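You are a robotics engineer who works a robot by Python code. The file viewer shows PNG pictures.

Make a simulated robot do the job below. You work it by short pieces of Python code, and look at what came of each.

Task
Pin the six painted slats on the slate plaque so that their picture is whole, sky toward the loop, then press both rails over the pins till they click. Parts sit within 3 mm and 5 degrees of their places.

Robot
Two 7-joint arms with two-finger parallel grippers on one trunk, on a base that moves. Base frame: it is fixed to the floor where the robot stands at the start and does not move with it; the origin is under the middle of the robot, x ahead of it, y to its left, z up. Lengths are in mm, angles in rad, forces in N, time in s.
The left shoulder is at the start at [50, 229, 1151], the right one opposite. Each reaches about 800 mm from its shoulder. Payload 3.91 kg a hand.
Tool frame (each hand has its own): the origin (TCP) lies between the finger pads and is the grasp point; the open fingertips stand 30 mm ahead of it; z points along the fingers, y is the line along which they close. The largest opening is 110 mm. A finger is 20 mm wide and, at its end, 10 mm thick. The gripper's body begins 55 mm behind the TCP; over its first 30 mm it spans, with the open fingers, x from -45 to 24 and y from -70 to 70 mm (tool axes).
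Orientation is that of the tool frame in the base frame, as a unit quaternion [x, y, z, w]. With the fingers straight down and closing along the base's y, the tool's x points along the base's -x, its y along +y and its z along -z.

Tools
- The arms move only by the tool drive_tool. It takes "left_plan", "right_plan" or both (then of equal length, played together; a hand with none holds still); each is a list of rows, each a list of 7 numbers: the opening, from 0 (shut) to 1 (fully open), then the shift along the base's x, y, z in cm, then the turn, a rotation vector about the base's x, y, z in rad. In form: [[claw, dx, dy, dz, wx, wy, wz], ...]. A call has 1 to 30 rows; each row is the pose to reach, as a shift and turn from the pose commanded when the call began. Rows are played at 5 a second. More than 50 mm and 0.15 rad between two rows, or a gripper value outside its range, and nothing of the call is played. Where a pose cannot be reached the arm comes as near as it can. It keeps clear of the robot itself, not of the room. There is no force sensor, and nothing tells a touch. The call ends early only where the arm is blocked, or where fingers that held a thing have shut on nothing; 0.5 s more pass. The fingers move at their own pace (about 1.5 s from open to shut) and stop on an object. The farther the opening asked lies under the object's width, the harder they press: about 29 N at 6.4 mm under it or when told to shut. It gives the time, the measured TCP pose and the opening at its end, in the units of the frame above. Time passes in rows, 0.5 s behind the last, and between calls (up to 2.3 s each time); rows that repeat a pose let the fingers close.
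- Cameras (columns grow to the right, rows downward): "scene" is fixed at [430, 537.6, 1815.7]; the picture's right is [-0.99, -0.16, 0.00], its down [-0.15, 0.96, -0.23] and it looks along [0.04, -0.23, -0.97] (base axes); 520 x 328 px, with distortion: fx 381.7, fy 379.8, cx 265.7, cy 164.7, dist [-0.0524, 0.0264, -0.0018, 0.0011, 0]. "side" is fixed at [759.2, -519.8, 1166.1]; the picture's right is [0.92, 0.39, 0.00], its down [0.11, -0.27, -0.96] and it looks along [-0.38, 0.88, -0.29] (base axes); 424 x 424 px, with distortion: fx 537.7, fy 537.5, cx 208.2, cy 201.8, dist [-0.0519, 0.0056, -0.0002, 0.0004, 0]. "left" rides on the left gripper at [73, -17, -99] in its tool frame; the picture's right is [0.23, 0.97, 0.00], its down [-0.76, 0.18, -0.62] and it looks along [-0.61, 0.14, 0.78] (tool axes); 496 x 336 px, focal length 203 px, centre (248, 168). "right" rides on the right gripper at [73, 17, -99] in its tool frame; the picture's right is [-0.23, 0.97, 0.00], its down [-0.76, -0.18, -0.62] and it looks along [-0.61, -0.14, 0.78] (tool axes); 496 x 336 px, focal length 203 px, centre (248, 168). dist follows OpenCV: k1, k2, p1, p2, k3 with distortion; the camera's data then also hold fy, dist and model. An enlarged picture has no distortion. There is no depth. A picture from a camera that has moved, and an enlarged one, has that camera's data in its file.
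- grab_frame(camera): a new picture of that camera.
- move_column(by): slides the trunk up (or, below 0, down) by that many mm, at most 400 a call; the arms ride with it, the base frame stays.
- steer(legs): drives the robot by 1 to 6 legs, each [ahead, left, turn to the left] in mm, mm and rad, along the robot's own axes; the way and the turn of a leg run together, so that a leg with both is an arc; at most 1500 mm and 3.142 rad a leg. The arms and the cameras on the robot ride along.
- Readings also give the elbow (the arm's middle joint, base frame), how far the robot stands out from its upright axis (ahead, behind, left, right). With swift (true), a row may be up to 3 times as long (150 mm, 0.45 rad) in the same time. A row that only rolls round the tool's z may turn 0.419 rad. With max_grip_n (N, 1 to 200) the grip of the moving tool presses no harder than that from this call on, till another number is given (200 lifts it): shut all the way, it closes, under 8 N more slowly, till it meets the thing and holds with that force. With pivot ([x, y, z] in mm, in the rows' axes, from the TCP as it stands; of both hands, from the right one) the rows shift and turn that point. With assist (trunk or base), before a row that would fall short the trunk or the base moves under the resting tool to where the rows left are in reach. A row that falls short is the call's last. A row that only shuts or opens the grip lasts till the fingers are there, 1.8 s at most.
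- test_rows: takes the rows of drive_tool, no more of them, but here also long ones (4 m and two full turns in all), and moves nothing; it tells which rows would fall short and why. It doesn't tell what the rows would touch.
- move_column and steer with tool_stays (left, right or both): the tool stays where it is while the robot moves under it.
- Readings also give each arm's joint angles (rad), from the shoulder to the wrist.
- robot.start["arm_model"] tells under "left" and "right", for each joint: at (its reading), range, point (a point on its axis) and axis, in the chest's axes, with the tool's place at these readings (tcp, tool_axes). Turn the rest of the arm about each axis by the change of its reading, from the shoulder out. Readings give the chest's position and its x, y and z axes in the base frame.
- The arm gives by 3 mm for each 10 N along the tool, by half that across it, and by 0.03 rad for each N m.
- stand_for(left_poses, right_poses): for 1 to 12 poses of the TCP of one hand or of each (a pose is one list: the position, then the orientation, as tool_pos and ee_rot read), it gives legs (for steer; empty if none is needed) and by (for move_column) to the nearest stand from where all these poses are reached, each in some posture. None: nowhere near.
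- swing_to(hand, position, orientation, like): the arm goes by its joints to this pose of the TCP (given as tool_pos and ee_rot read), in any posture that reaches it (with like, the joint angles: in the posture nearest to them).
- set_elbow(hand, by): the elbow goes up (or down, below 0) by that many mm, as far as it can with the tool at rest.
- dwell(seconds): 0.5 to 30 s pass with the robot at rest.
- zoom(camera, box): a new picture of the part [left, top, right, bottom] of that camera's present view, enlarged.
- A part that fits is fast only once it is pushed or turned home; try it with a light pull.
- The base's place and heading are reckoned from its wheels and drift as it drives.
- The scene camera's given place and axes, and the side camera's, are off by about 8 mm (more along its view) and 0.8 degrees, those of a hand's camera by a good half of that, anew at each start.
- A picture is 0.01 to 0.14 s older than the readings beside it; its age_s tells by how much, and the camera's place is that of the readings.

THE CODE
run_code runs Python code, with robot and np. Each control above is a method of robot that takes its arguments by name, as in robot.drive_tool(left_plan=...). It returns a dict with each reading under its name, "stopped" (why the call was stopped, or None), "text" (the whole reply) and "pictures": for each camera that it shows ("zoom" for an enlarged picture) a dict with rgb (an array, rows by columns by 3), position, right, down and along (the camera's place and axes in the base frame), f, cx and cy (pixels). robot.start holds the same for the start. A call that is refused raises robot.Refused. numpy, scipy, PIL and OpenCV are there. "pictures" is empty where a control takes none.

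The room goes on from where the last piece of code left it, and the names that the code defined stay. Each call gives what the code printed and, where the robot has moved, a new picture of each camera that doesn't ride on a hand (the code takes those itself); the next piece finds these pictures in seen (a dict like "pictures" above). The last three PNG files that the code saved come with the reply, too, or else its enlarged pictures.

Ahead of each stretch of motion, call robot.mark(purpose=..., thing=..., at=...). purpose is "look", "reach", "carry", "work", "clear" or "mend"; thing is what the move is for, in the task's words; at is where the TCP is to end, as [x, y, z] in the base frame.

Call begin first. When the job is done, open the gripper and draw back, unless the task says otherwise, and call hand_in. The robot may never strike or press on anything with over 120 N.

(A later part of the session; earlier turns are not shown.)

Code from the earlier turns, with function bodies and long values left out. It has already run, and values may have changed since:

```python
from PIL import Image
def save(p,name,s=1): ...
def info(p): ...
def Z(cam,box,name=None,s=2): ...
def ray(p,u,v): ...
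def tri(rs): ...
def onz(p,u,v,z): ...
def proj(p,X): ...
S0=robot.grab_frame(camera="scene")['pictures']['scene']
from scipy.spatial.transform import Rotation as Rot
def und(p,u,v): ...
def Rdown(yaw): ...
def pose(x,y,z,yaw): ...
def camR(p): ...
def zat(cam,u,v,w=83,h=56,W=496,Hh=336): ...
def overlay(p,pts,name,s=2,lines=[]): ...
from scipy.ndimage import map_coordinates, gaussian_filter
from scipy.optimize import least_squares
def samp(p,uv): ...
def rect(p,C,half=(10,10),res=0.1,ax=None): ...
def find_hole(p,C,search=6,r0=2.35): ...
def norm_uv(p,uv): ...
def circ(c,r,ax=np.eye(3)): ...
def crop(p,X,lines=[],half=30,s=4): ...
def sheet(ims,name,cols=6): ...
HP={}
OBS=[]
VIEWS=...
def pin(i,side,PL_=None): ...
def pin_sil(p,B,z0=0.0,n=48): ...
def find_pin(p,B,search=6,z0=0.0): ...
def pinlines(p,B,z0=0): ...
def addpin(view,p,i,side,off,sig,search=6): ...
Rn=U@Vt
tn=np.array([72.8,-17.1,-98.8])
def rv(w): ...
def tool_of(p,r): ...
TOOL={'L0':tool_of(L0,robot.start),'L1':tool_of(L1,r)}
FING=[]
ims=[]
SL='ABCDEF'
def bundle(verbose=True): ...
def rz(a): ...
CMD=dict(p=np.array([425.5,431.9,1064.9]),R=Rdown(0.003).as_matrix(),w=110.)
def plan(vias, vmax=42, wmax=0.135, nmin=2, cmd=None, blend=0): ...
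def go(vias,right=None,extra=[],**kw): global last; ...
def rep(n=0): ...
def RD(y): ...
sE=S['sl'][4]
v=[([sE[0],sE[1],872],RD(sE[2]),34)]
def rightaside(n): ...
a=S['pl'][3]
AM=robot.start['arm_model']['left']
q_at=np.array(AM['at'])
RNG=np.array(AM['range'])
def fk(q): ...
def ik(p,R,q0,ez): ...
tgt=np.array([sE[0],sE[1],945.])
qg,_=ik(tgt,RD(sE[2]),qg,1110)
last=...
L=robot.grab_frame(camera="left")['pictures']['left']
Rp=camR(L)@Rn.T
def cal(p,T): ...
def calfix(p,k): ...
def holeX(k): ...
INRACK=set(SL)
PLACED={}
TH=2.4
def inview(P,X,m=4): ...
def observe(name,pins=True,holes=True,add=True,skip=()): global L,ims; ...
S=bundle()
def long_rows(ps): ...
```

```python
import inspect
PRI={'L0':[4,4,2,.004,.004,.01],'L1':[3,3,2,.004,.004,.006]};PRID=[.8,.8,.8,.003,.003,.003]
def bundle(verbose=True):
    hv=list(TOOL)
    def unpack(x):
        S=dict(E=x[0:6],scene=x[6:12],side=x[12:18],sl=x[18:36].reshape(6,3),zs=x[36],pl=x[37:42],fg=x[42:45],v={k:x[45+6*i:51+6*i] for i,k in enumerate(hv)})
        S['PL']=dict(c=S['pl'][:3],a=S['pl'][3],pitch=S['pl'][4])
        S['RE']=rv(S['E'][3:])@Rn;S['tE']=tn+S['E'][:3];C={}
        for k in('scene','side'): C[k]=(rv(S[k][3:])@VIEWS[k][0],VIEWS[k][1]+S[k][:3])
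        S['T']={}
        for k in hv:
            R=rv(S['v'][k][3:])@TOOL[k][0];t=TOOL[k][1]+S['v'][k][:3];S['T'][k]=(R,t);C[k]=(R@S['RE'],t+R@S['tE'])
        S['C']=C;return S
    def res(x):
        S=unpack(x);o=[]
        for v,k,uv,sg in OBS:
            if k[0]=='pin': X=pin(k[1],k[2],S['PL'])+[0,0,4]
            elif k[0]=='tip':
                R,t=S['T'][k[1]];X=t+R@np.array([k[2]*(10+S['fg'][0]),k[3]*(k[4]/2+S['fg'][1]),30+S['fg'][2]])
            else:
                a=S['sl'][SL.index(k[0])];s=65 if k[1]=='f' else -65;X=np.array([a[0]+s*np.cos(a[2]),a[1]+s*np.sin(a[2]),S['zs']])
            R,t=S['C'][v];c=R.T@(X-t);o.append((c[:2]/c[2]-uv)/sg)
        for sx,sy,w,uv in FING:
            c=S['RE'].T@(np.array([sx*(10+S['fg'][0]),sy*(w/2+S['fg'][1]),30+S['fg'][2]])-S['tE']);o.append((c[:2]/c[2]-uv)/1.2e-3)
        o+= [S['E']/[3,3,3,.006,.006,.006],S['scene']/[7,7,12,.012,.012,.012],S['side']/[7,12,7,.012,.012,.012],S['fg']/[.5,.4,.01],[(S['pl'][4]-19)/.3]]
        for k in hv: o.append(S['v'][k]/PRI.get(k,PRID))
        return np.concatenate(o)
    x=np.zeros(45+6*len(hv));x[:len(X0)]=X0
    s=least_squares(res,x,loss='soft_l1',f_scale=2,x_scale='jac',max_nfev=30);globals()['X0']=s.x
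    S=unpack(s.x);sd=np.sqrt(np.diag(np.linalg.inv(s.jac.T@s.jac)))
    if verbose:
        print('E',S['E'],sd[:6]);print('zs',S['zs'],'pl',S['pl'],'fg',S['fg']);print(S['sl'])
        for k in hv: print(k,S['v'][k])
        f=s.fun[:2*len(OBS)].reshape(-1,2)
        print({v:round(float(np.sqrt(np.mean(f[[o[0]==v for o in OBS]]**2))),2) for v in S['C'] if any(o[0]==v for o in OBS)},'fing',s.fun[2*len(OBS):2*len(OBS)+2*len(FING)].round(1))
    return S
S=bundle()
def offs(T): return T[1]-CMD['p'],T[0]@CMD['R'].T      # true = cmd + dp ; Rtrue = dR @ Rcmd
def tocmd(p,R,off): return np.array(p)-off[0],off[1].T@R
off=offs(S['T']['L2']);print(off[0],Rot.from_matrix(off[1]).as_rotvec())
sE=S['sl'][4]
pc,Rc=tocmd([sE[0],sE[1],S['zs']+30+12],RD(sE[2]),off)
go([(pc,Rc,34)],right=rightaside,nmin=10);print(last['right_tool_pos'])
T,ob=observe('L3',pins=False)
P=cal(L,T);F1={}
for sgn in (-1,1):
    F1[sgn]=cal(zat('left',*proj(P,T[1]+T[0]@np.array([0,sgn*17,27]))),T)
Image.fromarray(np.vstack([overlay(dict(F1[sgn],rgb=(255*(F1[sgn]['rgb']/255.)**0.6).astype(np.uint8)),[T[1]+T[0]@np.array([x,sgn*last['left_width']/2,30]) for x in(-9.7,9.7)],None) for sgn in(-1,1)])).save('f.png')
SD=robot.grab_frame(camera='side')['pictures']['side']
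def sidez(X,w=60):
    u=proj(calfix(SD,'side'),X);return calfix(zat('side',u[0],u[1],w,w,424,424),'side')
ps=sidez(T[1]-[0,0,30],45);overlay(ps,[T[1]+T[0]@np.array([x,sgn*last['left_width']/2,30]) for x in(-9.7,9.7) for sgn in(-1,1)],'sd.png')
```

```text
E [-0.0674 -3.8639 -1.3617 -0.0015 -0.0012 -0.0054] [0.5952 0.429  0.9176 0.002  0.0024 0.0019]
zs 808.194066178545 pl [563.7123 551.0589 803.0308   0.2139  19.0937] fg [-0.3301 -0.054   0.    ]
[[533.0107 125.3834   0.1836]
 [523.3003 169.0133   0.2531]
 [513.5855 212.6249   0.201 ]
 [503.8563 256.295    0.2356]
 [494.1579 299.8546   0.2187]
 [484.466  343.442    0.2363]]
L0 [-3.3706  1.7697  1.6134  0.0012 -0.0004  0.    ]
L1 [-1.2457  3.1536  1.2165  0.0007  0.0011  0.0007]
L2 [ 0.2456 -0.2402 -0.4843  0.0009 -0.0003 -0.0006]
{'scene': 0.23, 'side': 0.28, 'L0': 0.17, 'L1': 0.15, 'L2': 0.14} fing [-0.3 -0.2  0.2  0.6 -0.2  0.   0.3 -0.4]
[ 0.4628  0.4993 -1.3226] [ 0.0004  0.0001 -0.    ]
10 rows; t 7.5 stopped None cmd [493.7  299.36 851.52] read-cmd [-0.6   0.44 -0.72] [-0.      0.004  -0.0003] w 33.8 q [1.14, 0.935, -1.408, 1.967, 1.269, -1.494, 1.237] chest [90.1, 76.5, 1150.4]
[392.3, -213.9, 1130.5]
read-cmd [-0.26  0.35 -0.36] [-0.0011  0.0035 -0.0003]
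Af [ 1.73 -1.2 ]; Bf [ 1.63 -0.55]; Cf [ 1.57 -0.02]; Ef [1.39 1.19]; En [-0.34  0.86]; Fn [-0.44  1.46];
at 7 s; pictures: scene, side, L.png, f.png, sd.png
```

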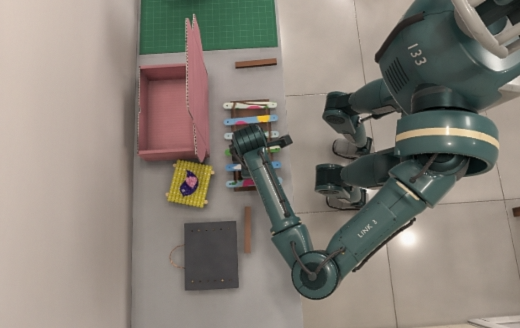

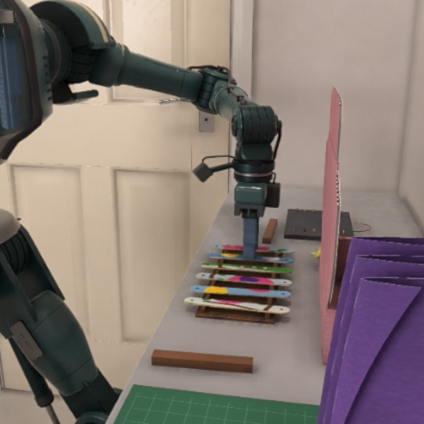

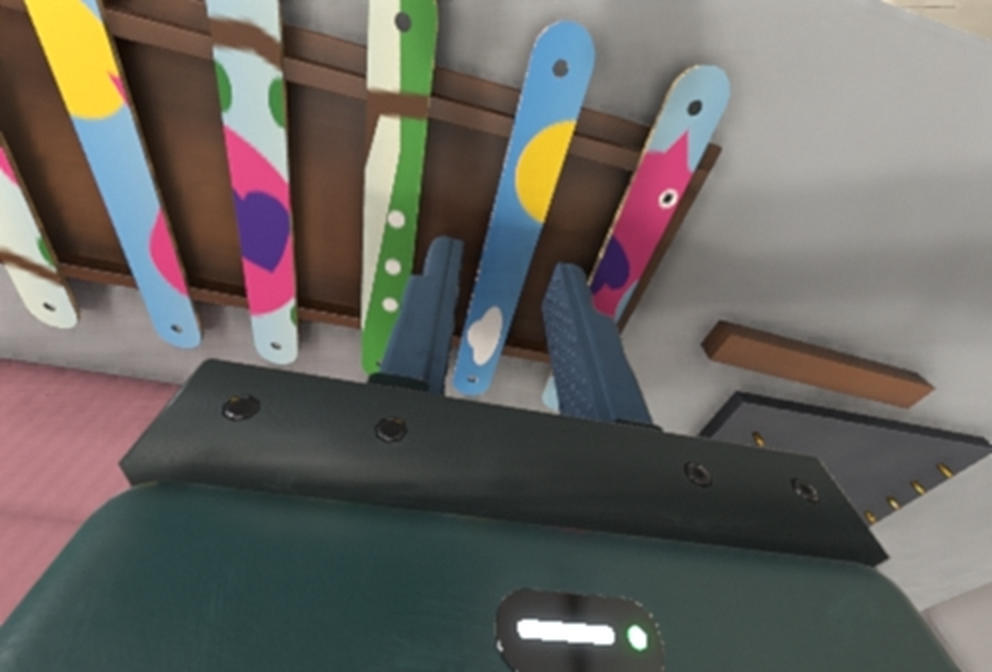

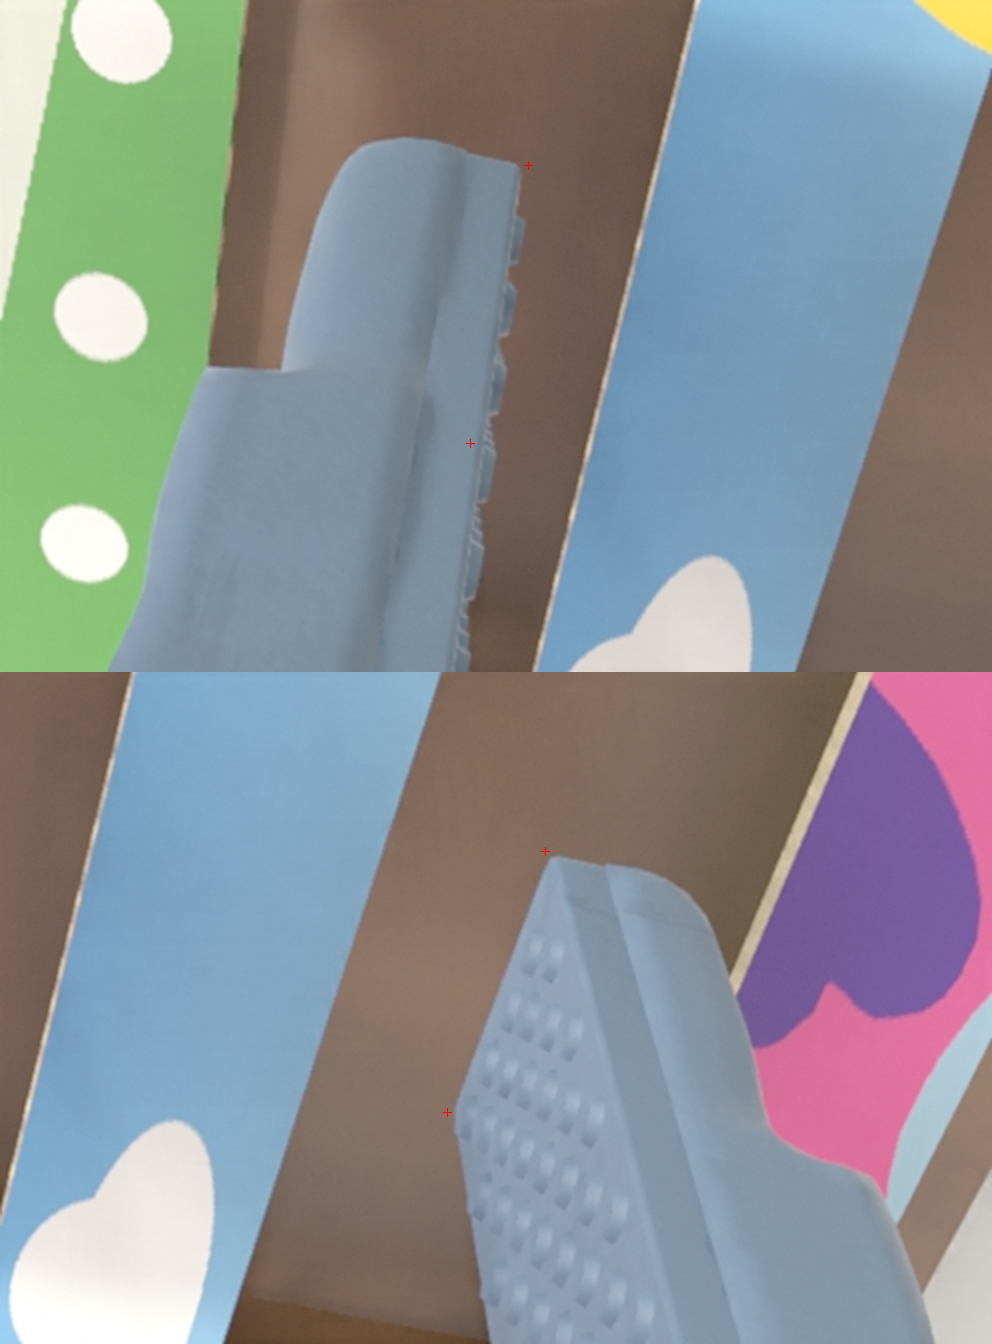

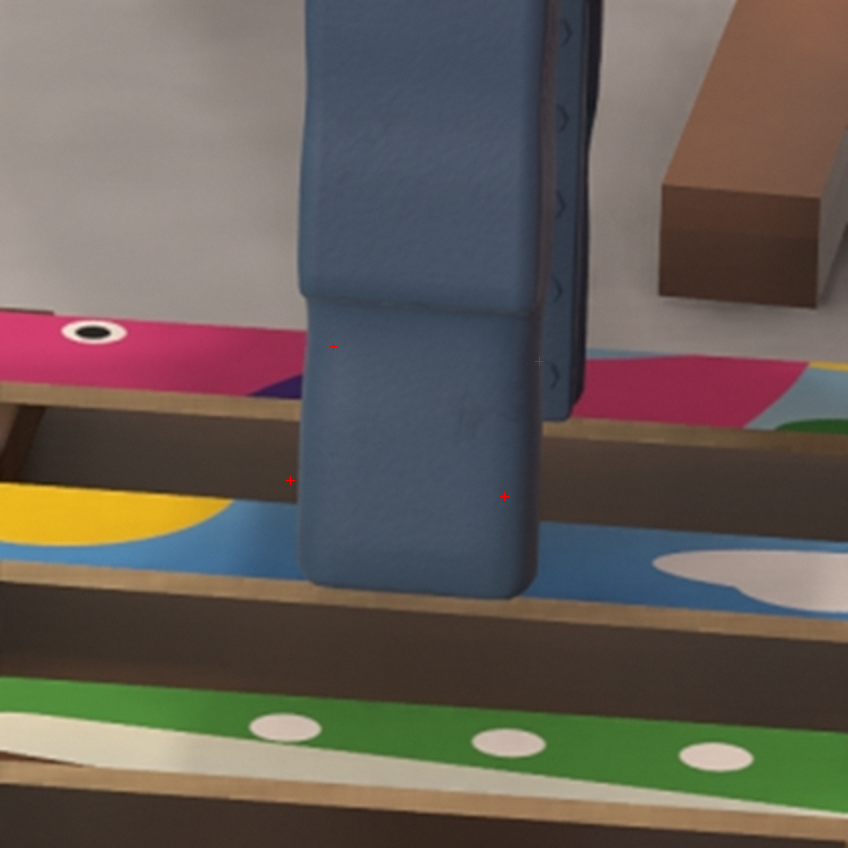

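```python
for sgn,pts in {-1:[(1,520,164)],1:[(1,553,854-672),(-1,454,1113-672)]}.items():
    for x,u,v in pts: FING.append((x,sgn,33.9,norm_uv(F1[sgn],(u/2,v/2))))
OBS.append(('side',('tip','L3',-1,1,33.9),norm_uv(ps,(573/2,421/2)),2e-4))
FGP=[1.,1.5,.01]
def bundle(verbose=True):
    hv=list(TOOL)
    def unpack(x):
        S=dict(E=x[0:6],scene=x[6:12],side=x[12:18],sl=x[18:36].reshape(6,3),zs=x[36],pl=x[37:42],fg=x[42:45],v={k:x[45+6*i:51+6*i] for i,k in enumerate(hv)})
        S['PL']=dict(c=S['pl'][:3],a=S['pl'][3],pitch=S['pl'][4])
        S['RE']=rv(S['E'][3:])@Rn;S['tE']=tn+S['E'][:3];C={}
        for k in('scene','side'): C[k]=(rv(S[k][3:])@VIEWS[k][0],VIEWS[k][1]+S[k][:3])
        S['T']={}
        for k in hv:
            R=rv(S['v'][k][3:])@TOOL[k][0];t=TOOL[k][1]+S['v'][k][:3];S['T'][k]=(R,t);C[k]=(R@S['RE'],t+R@S['tE'])
        S['C']=C;return S
    def res(x):
        S=unpack(x);o=[]
        for v,k,uv,sg in OBS:
            if k[0]=='pin': X=pin(k[1],k[2],S['PL'])+[0,0,4]
            elif k[0]=='tip':
                R,t=S['T'][k[1]];X=t+R@np.array([k[2]*(10+S['fg'][0]),k[3]*(k[4]/2+S['fg'][1]),30+S['fg'][2]])
            else:
                a=S['sl'][SL.index(k[0])];s=65 if k[1]=='f' else -65;X=np.array([a[0]+s*np.cos(a[2]),a[1]+s*np.sin(a[2]),S['zs']])
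            R,t=S['C'][v];c=R.T@(X-t);o.append((c[:2]/c[2]-uv)/sg)
        for sx,sy,w,uv in FING:
            c=S['RE'].T@(np.array([sx*(10+S['fg'][0]),sy*(w/2+S['fg'][1]),30+S['fg'][2]])-S['tE']);o.append((c[:2]/c[2]-uv)/0.8e-3)
        o+= [S['E']/[3,3,5,.006,.006,.006],S['scene']/[7,7,12,.012,.012,.012],S['side']/[7,12,7,.012,.012,.012],S['fg']/FGP,[(S['pl'][4]-19)/.3]]
        for k in hv: o.append(S['v'][k]/PRI.get(k,PRID))
        return np.concatenate(o)
    x=np.zeros(45+6*len(hv));x[:len(X0)]=X0
    s=least_squares(res,x,loss='soft_l1',f_scale=2,x_scale='jac',max_nfev=40);globals()['X0']=s.x
    S=unpack(s.x);sd=np.sqrt(np.diag(np.linalg.inv(s.jac.T@s.jac)))
    if verbose:
        print('E',S['E'],sd[:6]);print('zs',S['zs'],'pl',S['pl'],'fg',S['fg'])
        if verbose>1: print(S['sl'])
        for k in hv: print(k,S['v'][k])
        f=s.fun[:2*len(OBS)].reshape(-1,2)
        print({v:round(float(np.sqrt(np.mean(f[[o[0]==v for o in OBS]]**2))),2) for v in S['C'] if any(o[0]==v for o in OBS)},'tips',f[[o[1][0]=='tip' for o in OBS]].round(1).tolist(),'fing',s.fun[2*len(OBS):2*len(OBS)+2*len(FING)].round(1))
    return S
S=bundle(2)
T=S['T']['L3'];off=offs(T);print(T[1],off[0],Rot.from_matrix(off[1]).as_rotvec())
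for k in('En','Ef'): print(k,T[0].T@(holeX(k)-T[1]))
def stadium(c,ax,hl=75,r=9):
    th=np.linspace(-np.pi/2,np.pi/2,12);e=np.stack([hl-r+r*np.cos(th),r*np.sin(th),0*th],1);e=np.vstack([e,-e,e[:1]]);return c+e@ax.T
sE=S['sl'][4]
ps=calfix(ps,'side');overlay(ps,[T[1]+T[0]@np.array([x,y,30]) for x in(-10,10) for y in(-27,17.7)],'sd.png',2,[stadium([sE[0],sE[1],S['zs']-dz],rz(sE[2])) for dz in(0,2)])
overlay(cal(F1[1],T),[],'f.png',2,[stadium([s[0],s[1],S['zs']-dz],rz(s[2])) for s,dz in((sE,0),(S['sl'][5],0),(S['sl'][5],2))]);
```

```text
E [ 2.1437 -4.3152 -5.0134 -0.0011 -0.002  -0.0059] [0.3258 0.3289 0.3932 0.0017 0.0021 0.0015]
zs 812.7206495037333 pl [561.5363 550.4338 807.682    0.2143  19.0932] fg [-0.0428  1.2654  0.    ]
[[531.0046 124.7741   0.1838]
 [521.2785 168.4016   0.2535]
 [511.554  212.0069   0.2015]
 [501.8101 255.6636   0.236 ]
 [492.1077 299.2235   0.2192]
 [482.4151 342.7859   0.2369]]
L0 [-3.3287  1.4311  2.4472  0.002   0.0004 -0.    ]
L1 [-1.231   2.8959  2.084   0.0013  0.002   0.0006]
L2 [ 0.0146  0.0198  0.2289  0.0012 -0.0006 -0.0008]
L3 [ 0.2682 -0.2194 -1.2003 -0.0002  0.      0.0003]
{'scene': 0.24, 'side': 0.64, 'L0': 0.19, 'L1': 0.17, 'L2': 0.17, 'L3': 0.16} tips [[-2.7, -2.3]] fing [ 0.8 -0.2  1.3  1.  -3.1 -0.1 -2.4 -0.6 -4.1 -0.9  1.5  0.4  1.9  0.8]
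[493.7063 299.4895 849.9607] [ 0.0112  0.1342 -1.556 ] [-0.0013  0.0035  0.    ]
En [66.4787  0.097  37.4884]
Ef [-63.5204   0.1465  37.003 ]
at 7 s; pictures: sd.png, f.png
```

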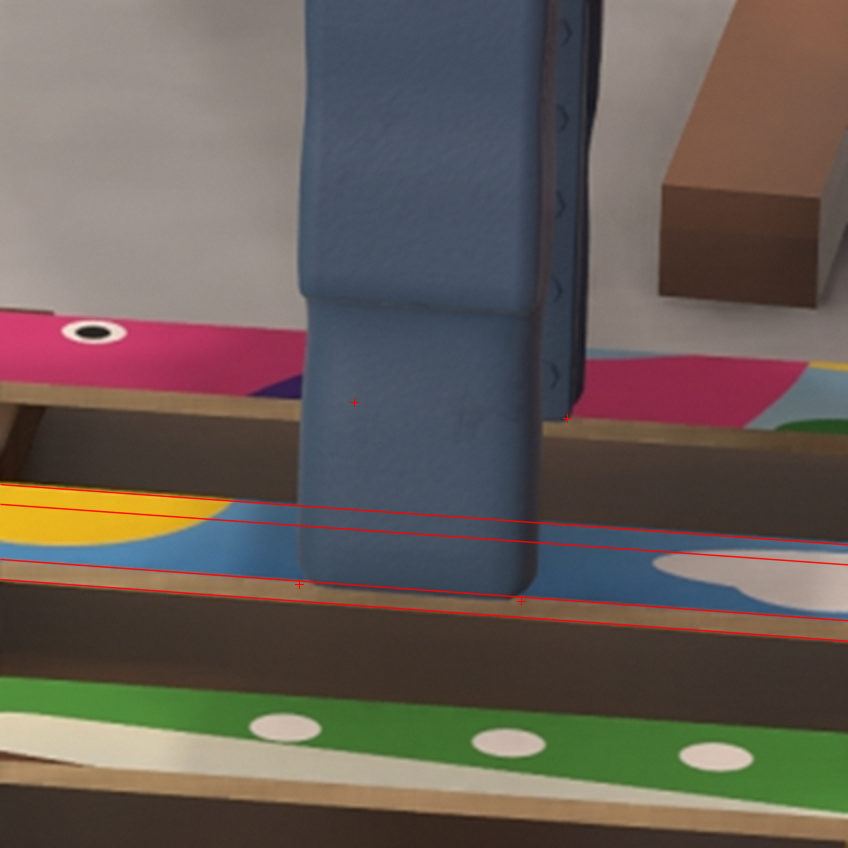

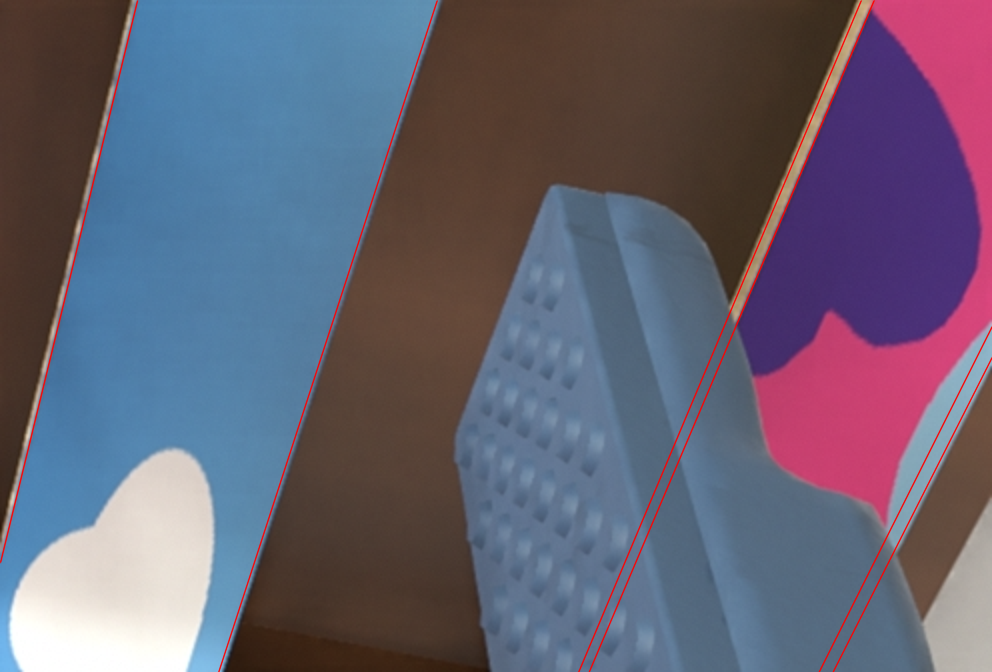

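```python
def pin(i,side,P): return P['c']+rz(P['a'])@np.array([(2.5-i)*P['pitch'],P['h']*side,0])
def holeX(k):
    a=S['sl'][SL.index(k[0])];s=S['h'] if k[1]=='f' else -S['h'];return np.array([a[0]+s*np.cos(a[2]),a[1]+s*np.sin(a[2]),S['zs']])
HPRI=2.
def bundle(verbose=True):
    hv=list(TOOL)
    def unpack(x):
        S=dict(E=x[0:6],scene=x[6:12],side=x[12:18],sl=x[18:36].reshape(6,3),zs=x[36],pl=x[37:42],fg=x[42:44],h=64+x[44],v={k:x[45+6*i:51+6*i] for i,k in enumerate(hv)})
        S['PL']=dict(c=S['pl'][:3],a=S['pl'][3],pitch=S['pl'][4],h=S['h'])
        S['RE']=rv(S['E'][3:])@Rn;S['tE']=tn+S['E'][:3];C={}
        for k in('scene','side'): C[k]=(rv(S[k][3:])@VIEWS[k][0],VIEWS[k][1]+S[k][:3])
        S['T']={}
        for k in hv:
            R=rv(S['v'][k][3:])@TOOL[k][0];t=TOOL[k][1]+S['v'][k][:3];S['T'][k]=(R,t);C[k]=(R@S['RE'],t+R@S['tE'])
        S['C']=C;return S
    def res(x):
        S=unpack(x);o=[]
        for v,k,uv,sg in OBS:
            if k[0]=='pin': X=pin(k[1],k[2],S['PL'])+[0,0,4]
            elif k[0]=='tip':
                R,t=S['T'][k[1]];X=t+R@np.array([k[2]*(10+S['fg'][0]),k[3]*(k[4]/2+S['fg'][1]),30])
            else:
                a=S['sl'][SL.index(k[0])];s=S['h'] if k[1]=='f' else -S['h'];X=np.array([a[0]+s*np.cos(a[2]),a[1]+s*np.sin(a[2]),S['zs']])
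            R,t=S['C'][v];c=R.T@(X-t);o.append((c[:2]/c[2]-uv)/sg)
        for sx,sy,w,uv in FING:
            c=S['RE'].T@(np.array([sx*(10+S['fg'][0]),sy*(w/2+S['fg'][1]),30])-S['tE']);o.append((c[:2]/c[2]-uv)/0.8e-3)
        o+= [S['E']/[3,3,5,.006,.006,.006],S['scene']/[7,7,12,.012,.012,.012],S['side']/[7,12,7,.012,.012,.012],S['fg']/FGP[:2],[(S['pl'][4]-19)/1,x[44]/HPRI]]
        for k in hv: o.append(S['v'][k]/PRI.get(k,PRID))
        return np.concatenate(o)
    x=np.zeros(45+6*len(hv));x[:len(X0)]=X0
    s=least_squares(res,x,loss='soft_l1',f_scale=2,x_scale='jac',max_nfev=40);globals()['X0']=s.x
    S=unpack(s.x);sd=np.sqrt(np.diag(np.linalg.inv(s.jac.T@s.jac)))
    if verbose:
        print('E',S['E'],sd[:6]);print('zs',S['zs'],'pl',S['pl'],'fg',S['fg'],'h',S['h'],sd[44])
        if verbose>1: print(S['sl'])
        for k in hv: print(k,S['v'][k])
        f=s.fun[:2*len(OBS)].reshape(-1,2)
        print({v:round(float(np.sqrt(np.mean(f[[o[0]==v for o in OBS]]**2))),2) for v in S['C'] if any(o[0]==v for o in OBS)},'tips',f[[o[1][0]=='tip' for o in OBS]].round(1).tolist(),'fing',s.fun[2*len(OBS):2*len(OBS)+2*len(FING)].round(1))
    return S
S=bundle(2)
T=S['T']['L3'];off=offs(T);print(T[1],off[0],Rot.from_matrix(off[1]).as_rotvec())
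for k in('En','Ef'): print(k,T[0].T@(holeX(k)-T[1]))
```

```text
E [ 0.8754 -4.1839 -3.1538 -0.0015 -0.0008 -0.006 ] [0.3248 0.2955 0.3457 0.0016 0.002  0.0013]
zs 814.8902947266122 pl [559.7576 545.3905 809.7551   0.2145  18.7192] fg [-0.1967  0.6764] h 63.736808878262686 0.16463700554564079
[[529.9092 127.9118   0.1846]
 [520.3615 170.6978   0.2541]
 [510.8142 213.4653   0.2019]
 [501.2465 256.2836   0.2364]
 [491.714  299.0035   0.2194]
 [482.1861 341.7484   0.2369]]
L0 [-0.2458  0.4485 -0.2335  0.0012 -0.0003 -0.    ]
L1 [ 0.0992  0.4021 -0.7225  0.0006  0.0013  0.0007]
L2 [-0.0042  0.1436 -0.1129  0.001  -0.0003 -0.0006]
L3 [ 0.1334 -0.1619  0.2812 -0.0003 -0.0001  0.0006]
{'scene': 0.24, 'side': 0.31, 'L0': 0.17, 'L1': 0.15, 'L2': 0.15, 'L3': 0.07} tips [[-0.9, 0.3]] fing [-0.2 -0.5  0.3  0.8 -0.5  0.3  0.1 -0.3 -0.1 -0.1 -0.1 -0.   0.5  0.4]
[493.5715 299.5469 851.4421] [-0.1236  0.1916 -0.0746] [-0.0014  0.0034  0.0003]
En [65.5337 -0.1099 36.7923]
Ef [-61.939   -0.0708  36.3252]
at 7 s; pictures: none, as the robot has not moved
```

```python
TH=2.0;PINH=7.85
def grasp_pose(k):
    s=S['sl'][SL.index(k)];return np.array([s[0]+2.5*np.cos(s[2]),s[1]+2.5*np.sin(s[2]),S['zs']+26.]),RD(s[2])
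pg,Rg=grasp_pose('E')
robot.mark(purpose="reach",thing="sky slat",at=pg.tolist())
go([(pg,Rg,30)],extra=[0],max_grip_n=15)
T,ob=observe('L4',pins=False,add=False)
ps=sidez(T[1]-[0,0,30],100);save(ps,'sd.png',2)
```

```text
3 rows; t 9.1 stopped None cmd [494.15 299.55 840.89] read-cmd [ 1.65 -2.95  0.51] [-0.0013 -0.0062 -0.001 ] w 17.1 q [1.121, 0.927, -1.417, 1.953, 1.241, -1.473, 1.237] chest [90.1, 76.4, 1150.4]
read-cmd [ 0.41 -2.64  0.04] [-0.0021 -0.0042 -0.0016]
Af [ 0.11 -2.25]; Bf [ 0.06 -2.06]; Cf [ 0.04 -1.92]; En [ 0.02 -2.61]; Fn [-0.11 -1.67];
at 9 s; pictures: scene, side, s.png, L.png, sd.png
```

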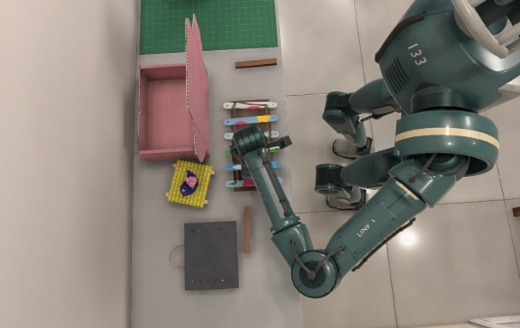

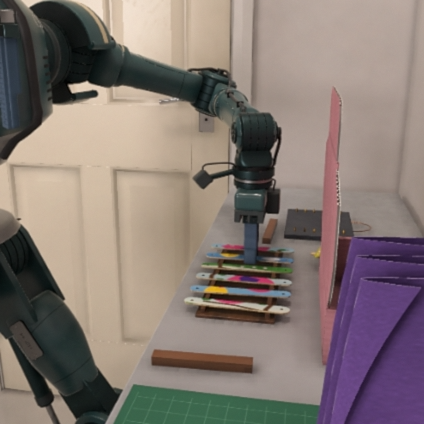

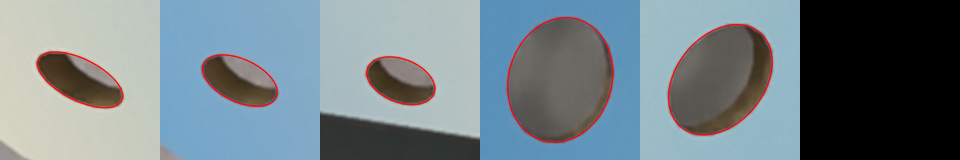

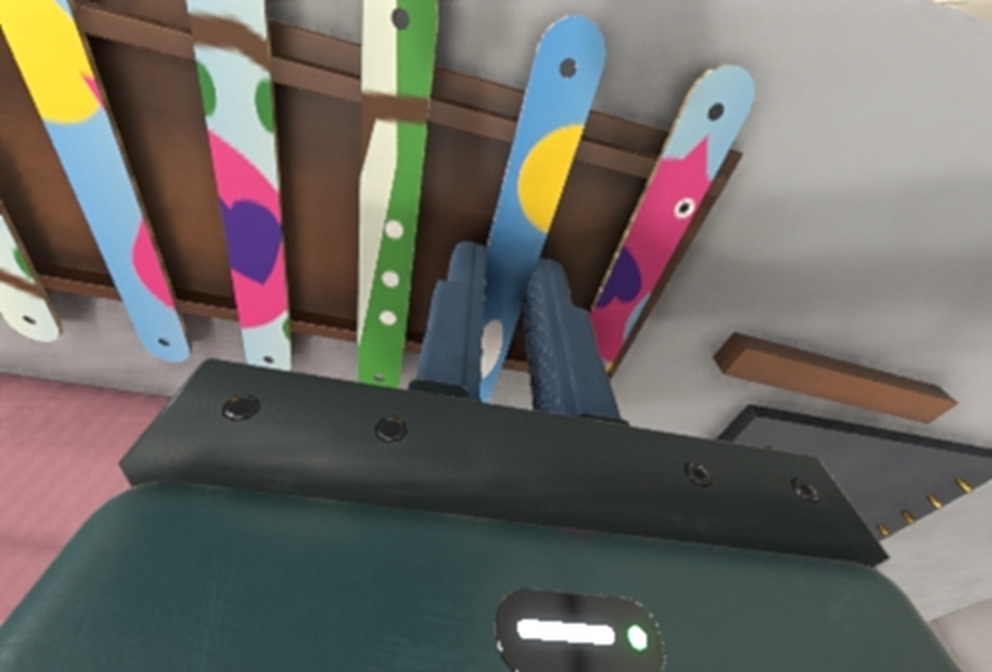

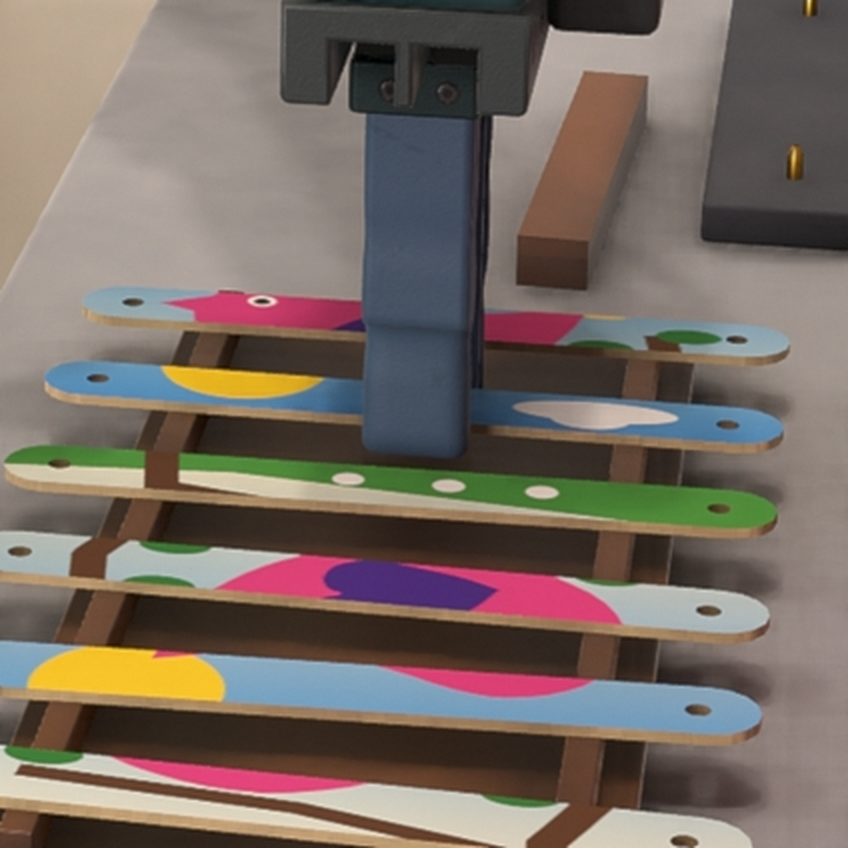

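```python
def ptX(k): return pin(k[1],k[2],S['PL'])+[0,0,4] if k[0]=='pin' else holeX(k)
def localize(T,ob,sr=0.004):
    def f(x):
        R=rv(x[3:])@T[0];t=T[1]+x[:3];Rc=R@S['RE'];tc=t+R@S['tE'];o=[]
        for v,k,uv,sg in ob:
            c=Rc.T@(ptX(k)-tc);o.append((c[:2]/c[2]-uv)/sg)
        return np.concatenate(o+[x/[2,2,1.5,sr,sr,.008]])
    s=least_squares(f,np.zeros(6),loss='soft_l1',x_scale='jac');x=s.x;Tt=(rv(x[3:])@T[0],T[1]+x[:3])
    sd=np.sqrt(np.diag(np.linalg.inv(s.jac.T@s.jac)))
    print('true-cmd',(Tt[1]-CMD['p']).round(2),Rot.from_matrix(Tt[0]@CMD['R'].T).as_rotvec(),'n',len(ob),'rms',np.sqrt(np.mean(s.fun[:-6]**2)).round(2),'sd',sd.round(3));return Tt
Tt=localize(T,[o for o in ob if o[1][0]!='E'])
T0=(RD(0),np.zeros(3))   # hand frame: level axes, x toward the far end
def edge_pts(p,X,nrm,w=1.5):
    ts=np.linspace(-w,w,61);uv=proj(p,X[:,None]+nrm[:,None]*ts[None,:,None]);h,wd=p['rgb'].shape[:2]
    ok=((uv[...,0]>1)&(uv[...,0]<wd-1)&(uv[...,1]>1)&(uv[...,1]<h-1)).all(1)
    g=np.linalg.norm(np.gradient(gaussian_filter(samp(p,uv),(0,1.5,0)),axis=1),axis=-1);j=g.argmax(1)
    ok&=(j>2)&(j<58)&(g.max(1)>1.0)
    return [(i,norm_uv(p,uv[i,j[i]])) for i in range(len(X)) if ok[i]]
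WS=9.1
def inhand(zpri=-26.,name='ih.png'):
    P=cal(L,T0);c0=np.array([-2.5,0,zpri])
    pics=[cal(zat('left',*proj(P,c0+[x,y,0])),T0) for x,y in((-60,0),(-32,0),(40,5))]
    cc,rr,sc,e=find_hole(pics[0],c0+[-S['h'],0,0],4,2.25);huv=norm_uv(pics[0],proj(pics[0],cc));print('hole',cc.round(2),round(rr,3),round(sc,2),round(e,3))
    x=np.array([cc[0]+S['h'],0,zpri,0,0,-cc[1]/66]);Rc=T0[0]@S['RE'];tc=T0[0]@S['tE']
    for w in (1.2,0.5):
        E=[];R=rv(x[3:])
        for p,xs,sides in((pics[0],np.arange(-63,-40,1.),(-1,1)),(pics[1],np.arange(-42,-12,1.),(-1,1)),(pics[2],np.arange(22,58,1.),(1,))):
            for sd in sides:
                X=x[:3]+np.stack([xs,0*xs+sd*WS,0*xs],1)@R.T
                E+=[(sd,uv) for i,uv in edge_pts(p,X,np.tile(R[:,1],(len(xs),1)),w)]
        sds=np.array([e[0] for e in E]);D=np.array([np.r_[e[1],1] for e in E])@Rc.T
        def f(x):
            R=rv(x[3:]);o=R.T@(tc-x[:3]);d=D@R;zz=np.where(sds<0,-2.,0.);y=o[1]+d[:,1]*(zz-o[2])/d[:,2]
            dh=R.T@Rc@np.r_[huv,1];hh=o-dh*o[2]/dh[2]
            return np.r_[(y-sds*WS)/0.15,(hh[:2]-[-S['h'],0])/0.03,(x[2]-zpri)/0.3,x[3]/0.01,x[4]/0.004]
        s=least_squares(f,x,loss='soft_l1',x_scale='jac');x=s.x
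    print('in hand',x.round(4),'n',len(E),'med',np.median(abs(s.fun[:len(E)]))*0.15,[np.median(s.fun[:len(E)][sds==q])*0.15 for q in(-1,1)])
    ln=[stadium(x[:3],rv(x[3:]),74.7,WS),circ(cc,rr)]
    Image.fromarray(np.hstack([overlay(p,[],None,1,ln) for p in pics])).save(name)
    return x
print('slat top below TCP',S['zs']-Tt[1][2])
zp=S['zs']-Tt[1][2];ih=inhand(zp)
```

```text
true-cmd [ 0.6  -0.93 -0.03] [-0.0008 -0.0029 -0.0002] n 4 rms 0.1 sd [0.083 0.071 0.091 0.001 0.002 0.   ]
slat top below TCP -25.973197100227708
hole [-66.7    0.11 -25.97] 2.315 0.94 0.007
in hand [ -2.9358   0.0822 -26.4782   0.0022  -0.0006  -0.0024] n 130 med 0.016835030096592263 [np.float64(0.015452848125734775), np.float64(0.00265355514082799)]
at 9 s; pictures: ih.png
```

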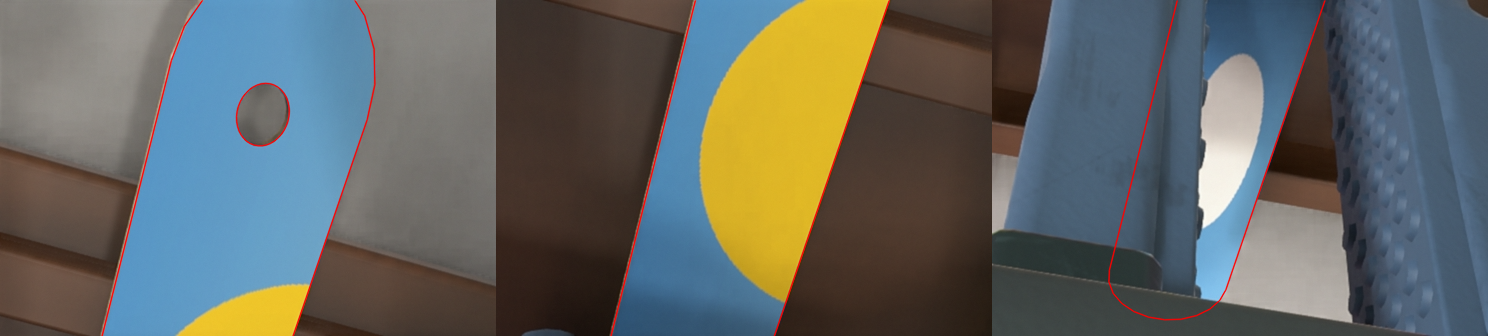

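```python
WS=9.055
def place_pose(i,sgn,ih,hb):
    # TCP pose that puts the slat's underside hb above the plaque over pin pair i
    c=pin(i,0,S['PL'])+[0,0,hb+TH];R=rz(S['PL']['a']+sgn*np.pi/2-ih[5])
    return c-R@ih[:3],R@RD(0)
def carry(i,sgn,thing,off=(np.zeros(3),np.eye(3)),hb=11.5,zc=878):
    p,R=tocmd(*place_pose(i,sgn,ih,hb),off)
    robot.mark(purpose="carry",thing=thing,at=place_pose(i,sgn,ih,4.5)[0].tolist())
    return arc(p,R,0,zc)
def arc(p,R,w,zc,w1=None,**kw):
    p0=CMD['p'].copy();R0=CMD['R'];d=Rot.from_matrix(R@R0.T).as_rotvec();w0=CMD['w'] if w1 is None else w1
    def mid(t,z): q=p0+(p-p0)*t;q[2]=z;return (q,rv(d*t)@R0,w0+(w-w0)*t)
    return go([mid(0,p0[2]+14),mid(0.15,zc),mid(0.85,zc),mid(1,p[2]+10),(p,R,w)],**kw)
ih[2]=-26.;INRACK.discard('E')
carry(0,1,"sky slat")
T,ob=observe('P1',holes=True,add=False);Tt=localize(T,ob)
ih=inhand(zp)
def errs(i,sgn,Tt):
    Rh=Tt[0]@RD(0).T;out=[]
    for e in(-1,1):
        X=Tt[1]+Rh@(ih[:3]+rv(ih[3:])@np.array([e*S['h'],0,-TH]));d=X-pin(i,e*sgn,S['PL']);out.append(d)
    print('hole-pin near',out[0].round(2),'far',out[1].round(2));return np.array(out)
errs(0,1,Tt);
```

```text
14 rows; t 12.4 stopped None cmd [604.93 558.24 849.26] read-cmd [ 1.07 -0.24 -1.16] [ 0.0028  0.0003 -0.0031] w 17.2 q [1.148, 1.002, -1.243, 1.093, 1.386, -1.44, 1.85] chest [89.8, 76.2, 1149.4]
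read-cmd [ 1.63 -0.15 -1.58] [ 0.0021 -0.0005 -0.002 ]
(1, -1) [1.89 0.13]; (2, -1) [1.93 0.18]; (3, -1) [1.99 0.23]; (4, -1) [2.08 0.29]; (5, -1) [2.19 0.35]; (1, 1) [ 2.12 -0.06]; (5, 1) [ 2.44 -0.01]; 
true-cmd [-0.2  -0.23 -1.28] [0.0008 0.0013 0.    ] n 7 rms 0.16 sd [0.071 0.065 0.169 0.001 0.002 0.001]
hole [-66.69   0.14 -25.97] 2.288 0.8 0.009
in hand [ -2.8989   0.2339 -26.8973   0.0032  -0.0009  -0.0024] n 130 med 0.02387741416638267 [np.float64(0.024280391131293655), np.float64(0.00562784393340543)]
hole-pin near [-0.4  -0.2   9.19] far [-0.39 -0.2   9.45]
at 12 s; pictures: scene, side, s.png, L.png, ih.png
```

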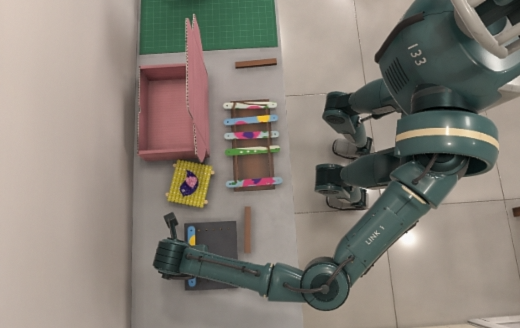

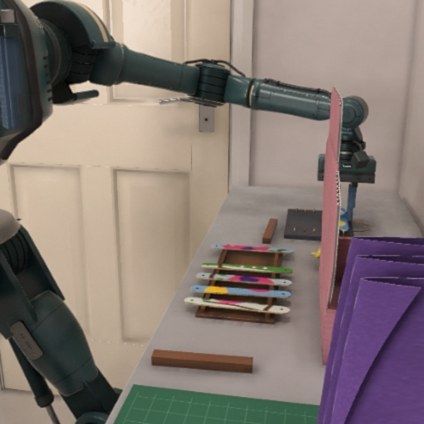

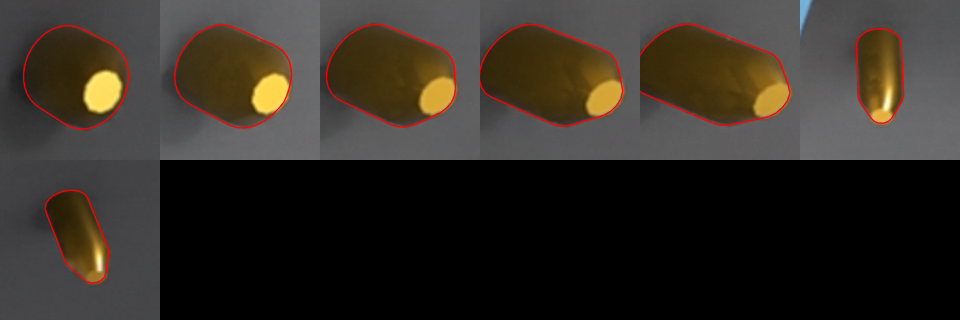

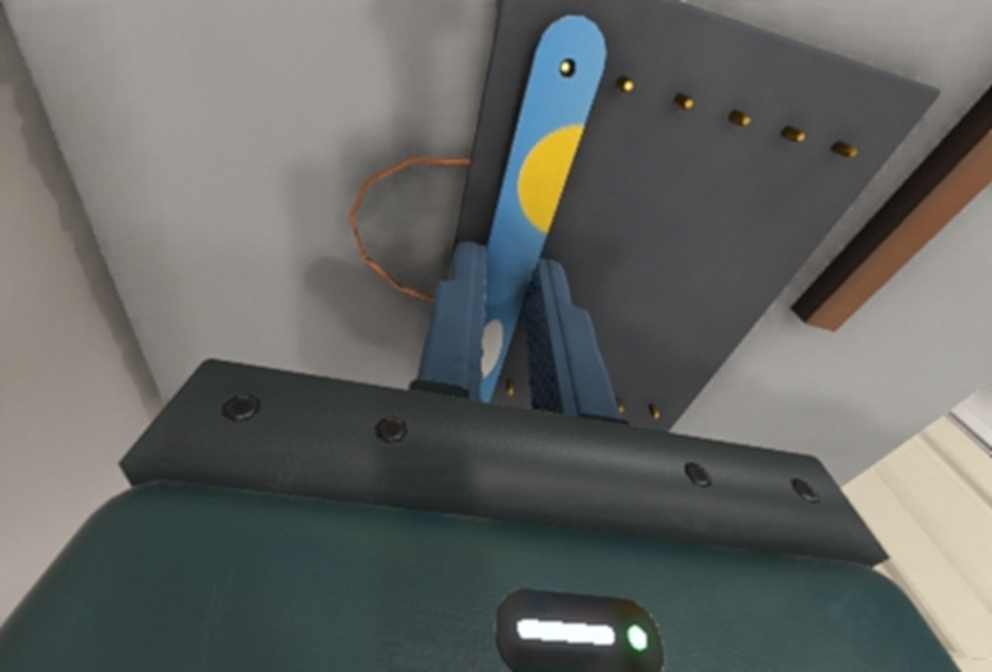

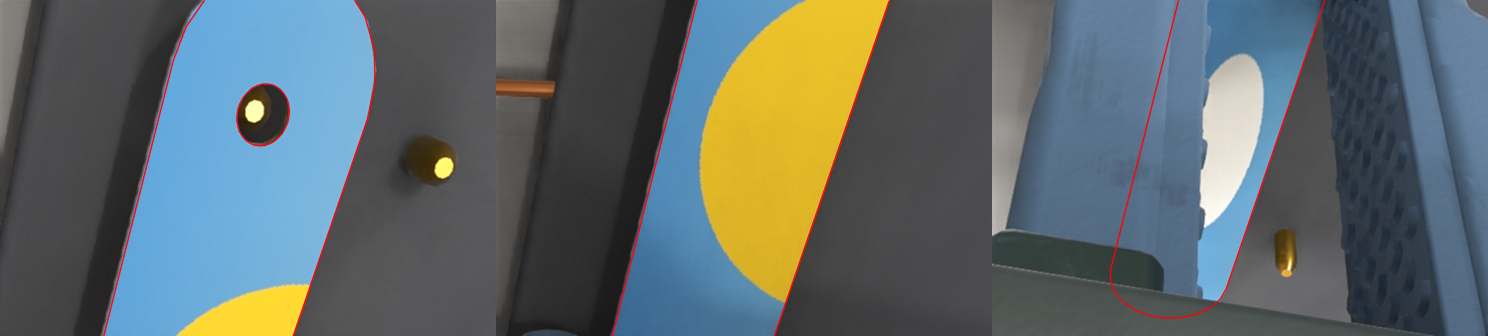

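```python
TOOL['P1']=T;OBS.extend(ob)
def inhand(zpri=-26.,name='ih.png'):
    P=cal(L,T0);c0=np.array([-2.5,0,zpri])
    pics=[cal(zat('left',*proj(P,c0+[x,y,0])),T0) for x,y in((-60,0),(-32,0),(40,5))]
    cc,rr,sc,e=find_hole(pics[0],c0+[-S['h'],0,0],4,2.25);huv=norm_uv(pics[0],proj(pics[0],cc));print('hole',cc.round(2),round(rr,3),round(sc,2),round(e,3))
    x=np.array([cc[0]+S['h'],0,zpri,0,0,-cc[1]/66]);Rc=T0[0]@S['RE'];tc=T0[0]@S['tE']
    for w in (1.2,0.5):
        E=[];R=rv(x[3:])
        for p,xs,sides in((pics[0],np.arange(-63,-40,1.),(-1,1)),(pics[1],np.arange(-42,-12,1.),(-1,1)),(pics[2],np.arange(22,58,1.),(1,))):
            for sd in sides:
                X=x[:3]+np.stack([xs,0*xs+sd*WS,0*xs],1)@R.T
                E+=[(sd,uv) for i,uv in edge_pts(p,X,np.tile(R[:,1],(len(xs),1)),w)]
        sds=np.array([e[0] for e in E]);D=np.array([np.r_[e[1],1] for e in E])@Rc.T
        def f(x):
            R=rv(x[3:]);o=R.T@(tc-x[:3]);d=D@R;zz=np.where(sds<0,-1.,0.);y=o[1]+d[:,1]*(zz-o[2])/d[:,2]
            dh=R.T@Rc@np.r_[huv,1];hh=o-dh*o[2]/dh[2]
            return np.r_[(y-sds*WS)/np.where(sds<0,0.4,0.15),(hh[:2]-[-S['h'],0])/0.03,(x[2]-zpri)/0.05,x[3]/0.01,x[4]/0.004]
        s=least_squares(f,x,loss='soft_l1',x_scale='jac');x=s.x
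    print('in hand',x.round(4),'n',len(E),'edge res',[round(float(np.median(s.fun[:len(E)][sds==q])*g),3) for q,g in((-1,.4),(1,.15))])
    ln=[stadium(x[:3],rv(x[3:]),74.7,WS),circ(cc,rr)]
    Image.fromarray(np.hstack([overlay(p,[],None,1,ln) for p in pics])).save(name)
    return x
WS=9.0;ih=inhand(zp);e=errs(0,1,Tt)
def lower(e,sgn,hb):
    d=-e.mean(0);d[2]+=hb
    nx=rz(S['PL']['a'])[:,0];dyaw=sgn*((e[1]-e[0])@nx)/(2*S['h'])
    R=rz(dyaw)@CMD['R'];p=CMD['p']+d;q=p.copy();q[2]=CMD['p'][2]-max(0.5,e[:,2].min()-9.0);print('corr',d.round(2),round(dyaw,4))
    return go([(q,R,0),(p,R,0)],vmax=4)
lower(e,1,2.8)
T,ob=observe('P2',holes=False,add=False);Tt=localize(T,ob);ih=inhand(zp);e=errs(0,1,Tt)
def scenez(X,name=None,w=84,h=53):
    u=proj(calfix(S0,'scene'),X);p=calfix(zat('scene',u[0],u[1],w,h,520,328),'scene')
    if name: save(p,name,2)
    return p
scenez(S['PL']['c'],'sc.png',120,76);
```

```text
hole [-66.69   0.14 -25.97] 2.287 0.76 0.01
in hand [ -2.9619   0.0468 -25.9672   0.0074   0.0023  -0.0015] n 130 edge res [0.005, 0.015]
hole-pin near [-0.15 -0.22 10.33] far [-0.26 -0.24 10.17]
corr [ 0.21  0.23 -7.45] -0.0009
4 rows; t 13.7 stopped None cmd [605.14 558.47 841.81] read-cmd [ 1.06  0.43 -1.21] [ 0.0028  0.0003 -0.0021] w 17.2 q [1.136, 0.993, -1.244, 1.08, 1.382, -1.426, 1.845] chest [89.8, 76.2, 1149.4]
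read-cmd [ 1.6  -0.94 -1.43] [ 0.0016  0.0006 -0.0023]
(1, -1) [ 1.23 -0.16]; (2, -1) [ 1.27 -0.09]; (3, -1) [ 1.3  -0.04]; (4, -1) [1.37 0.02]; (5, -1) [1.45 0.08]; (1, 1) [ 1.55 -0.49]; (5, 1) [ 1.77 -0.3 ]; 
true-cmd [ 0.38 -0.76 -1.  ] [ 0.0013  0.0007 -0.    ] n 7 rms 0.16 sd [0.062 0.055 0.156 0.001 0.002 0.001]
hole [-66.67   0.11 -25.97] 2.293 0.66 0.03
in hand [ -2.9449   0.0404 -25.9683   0.0072   0.0021  -0.0014] n 130 edge res [0.018, 0.006]
hole-pin near [ 0.59 -0.51  3.13] far [ 0.59 -0.51  3.03]
at 14 s; pictures: scene, side, L.png, ih.png, sc.png
```

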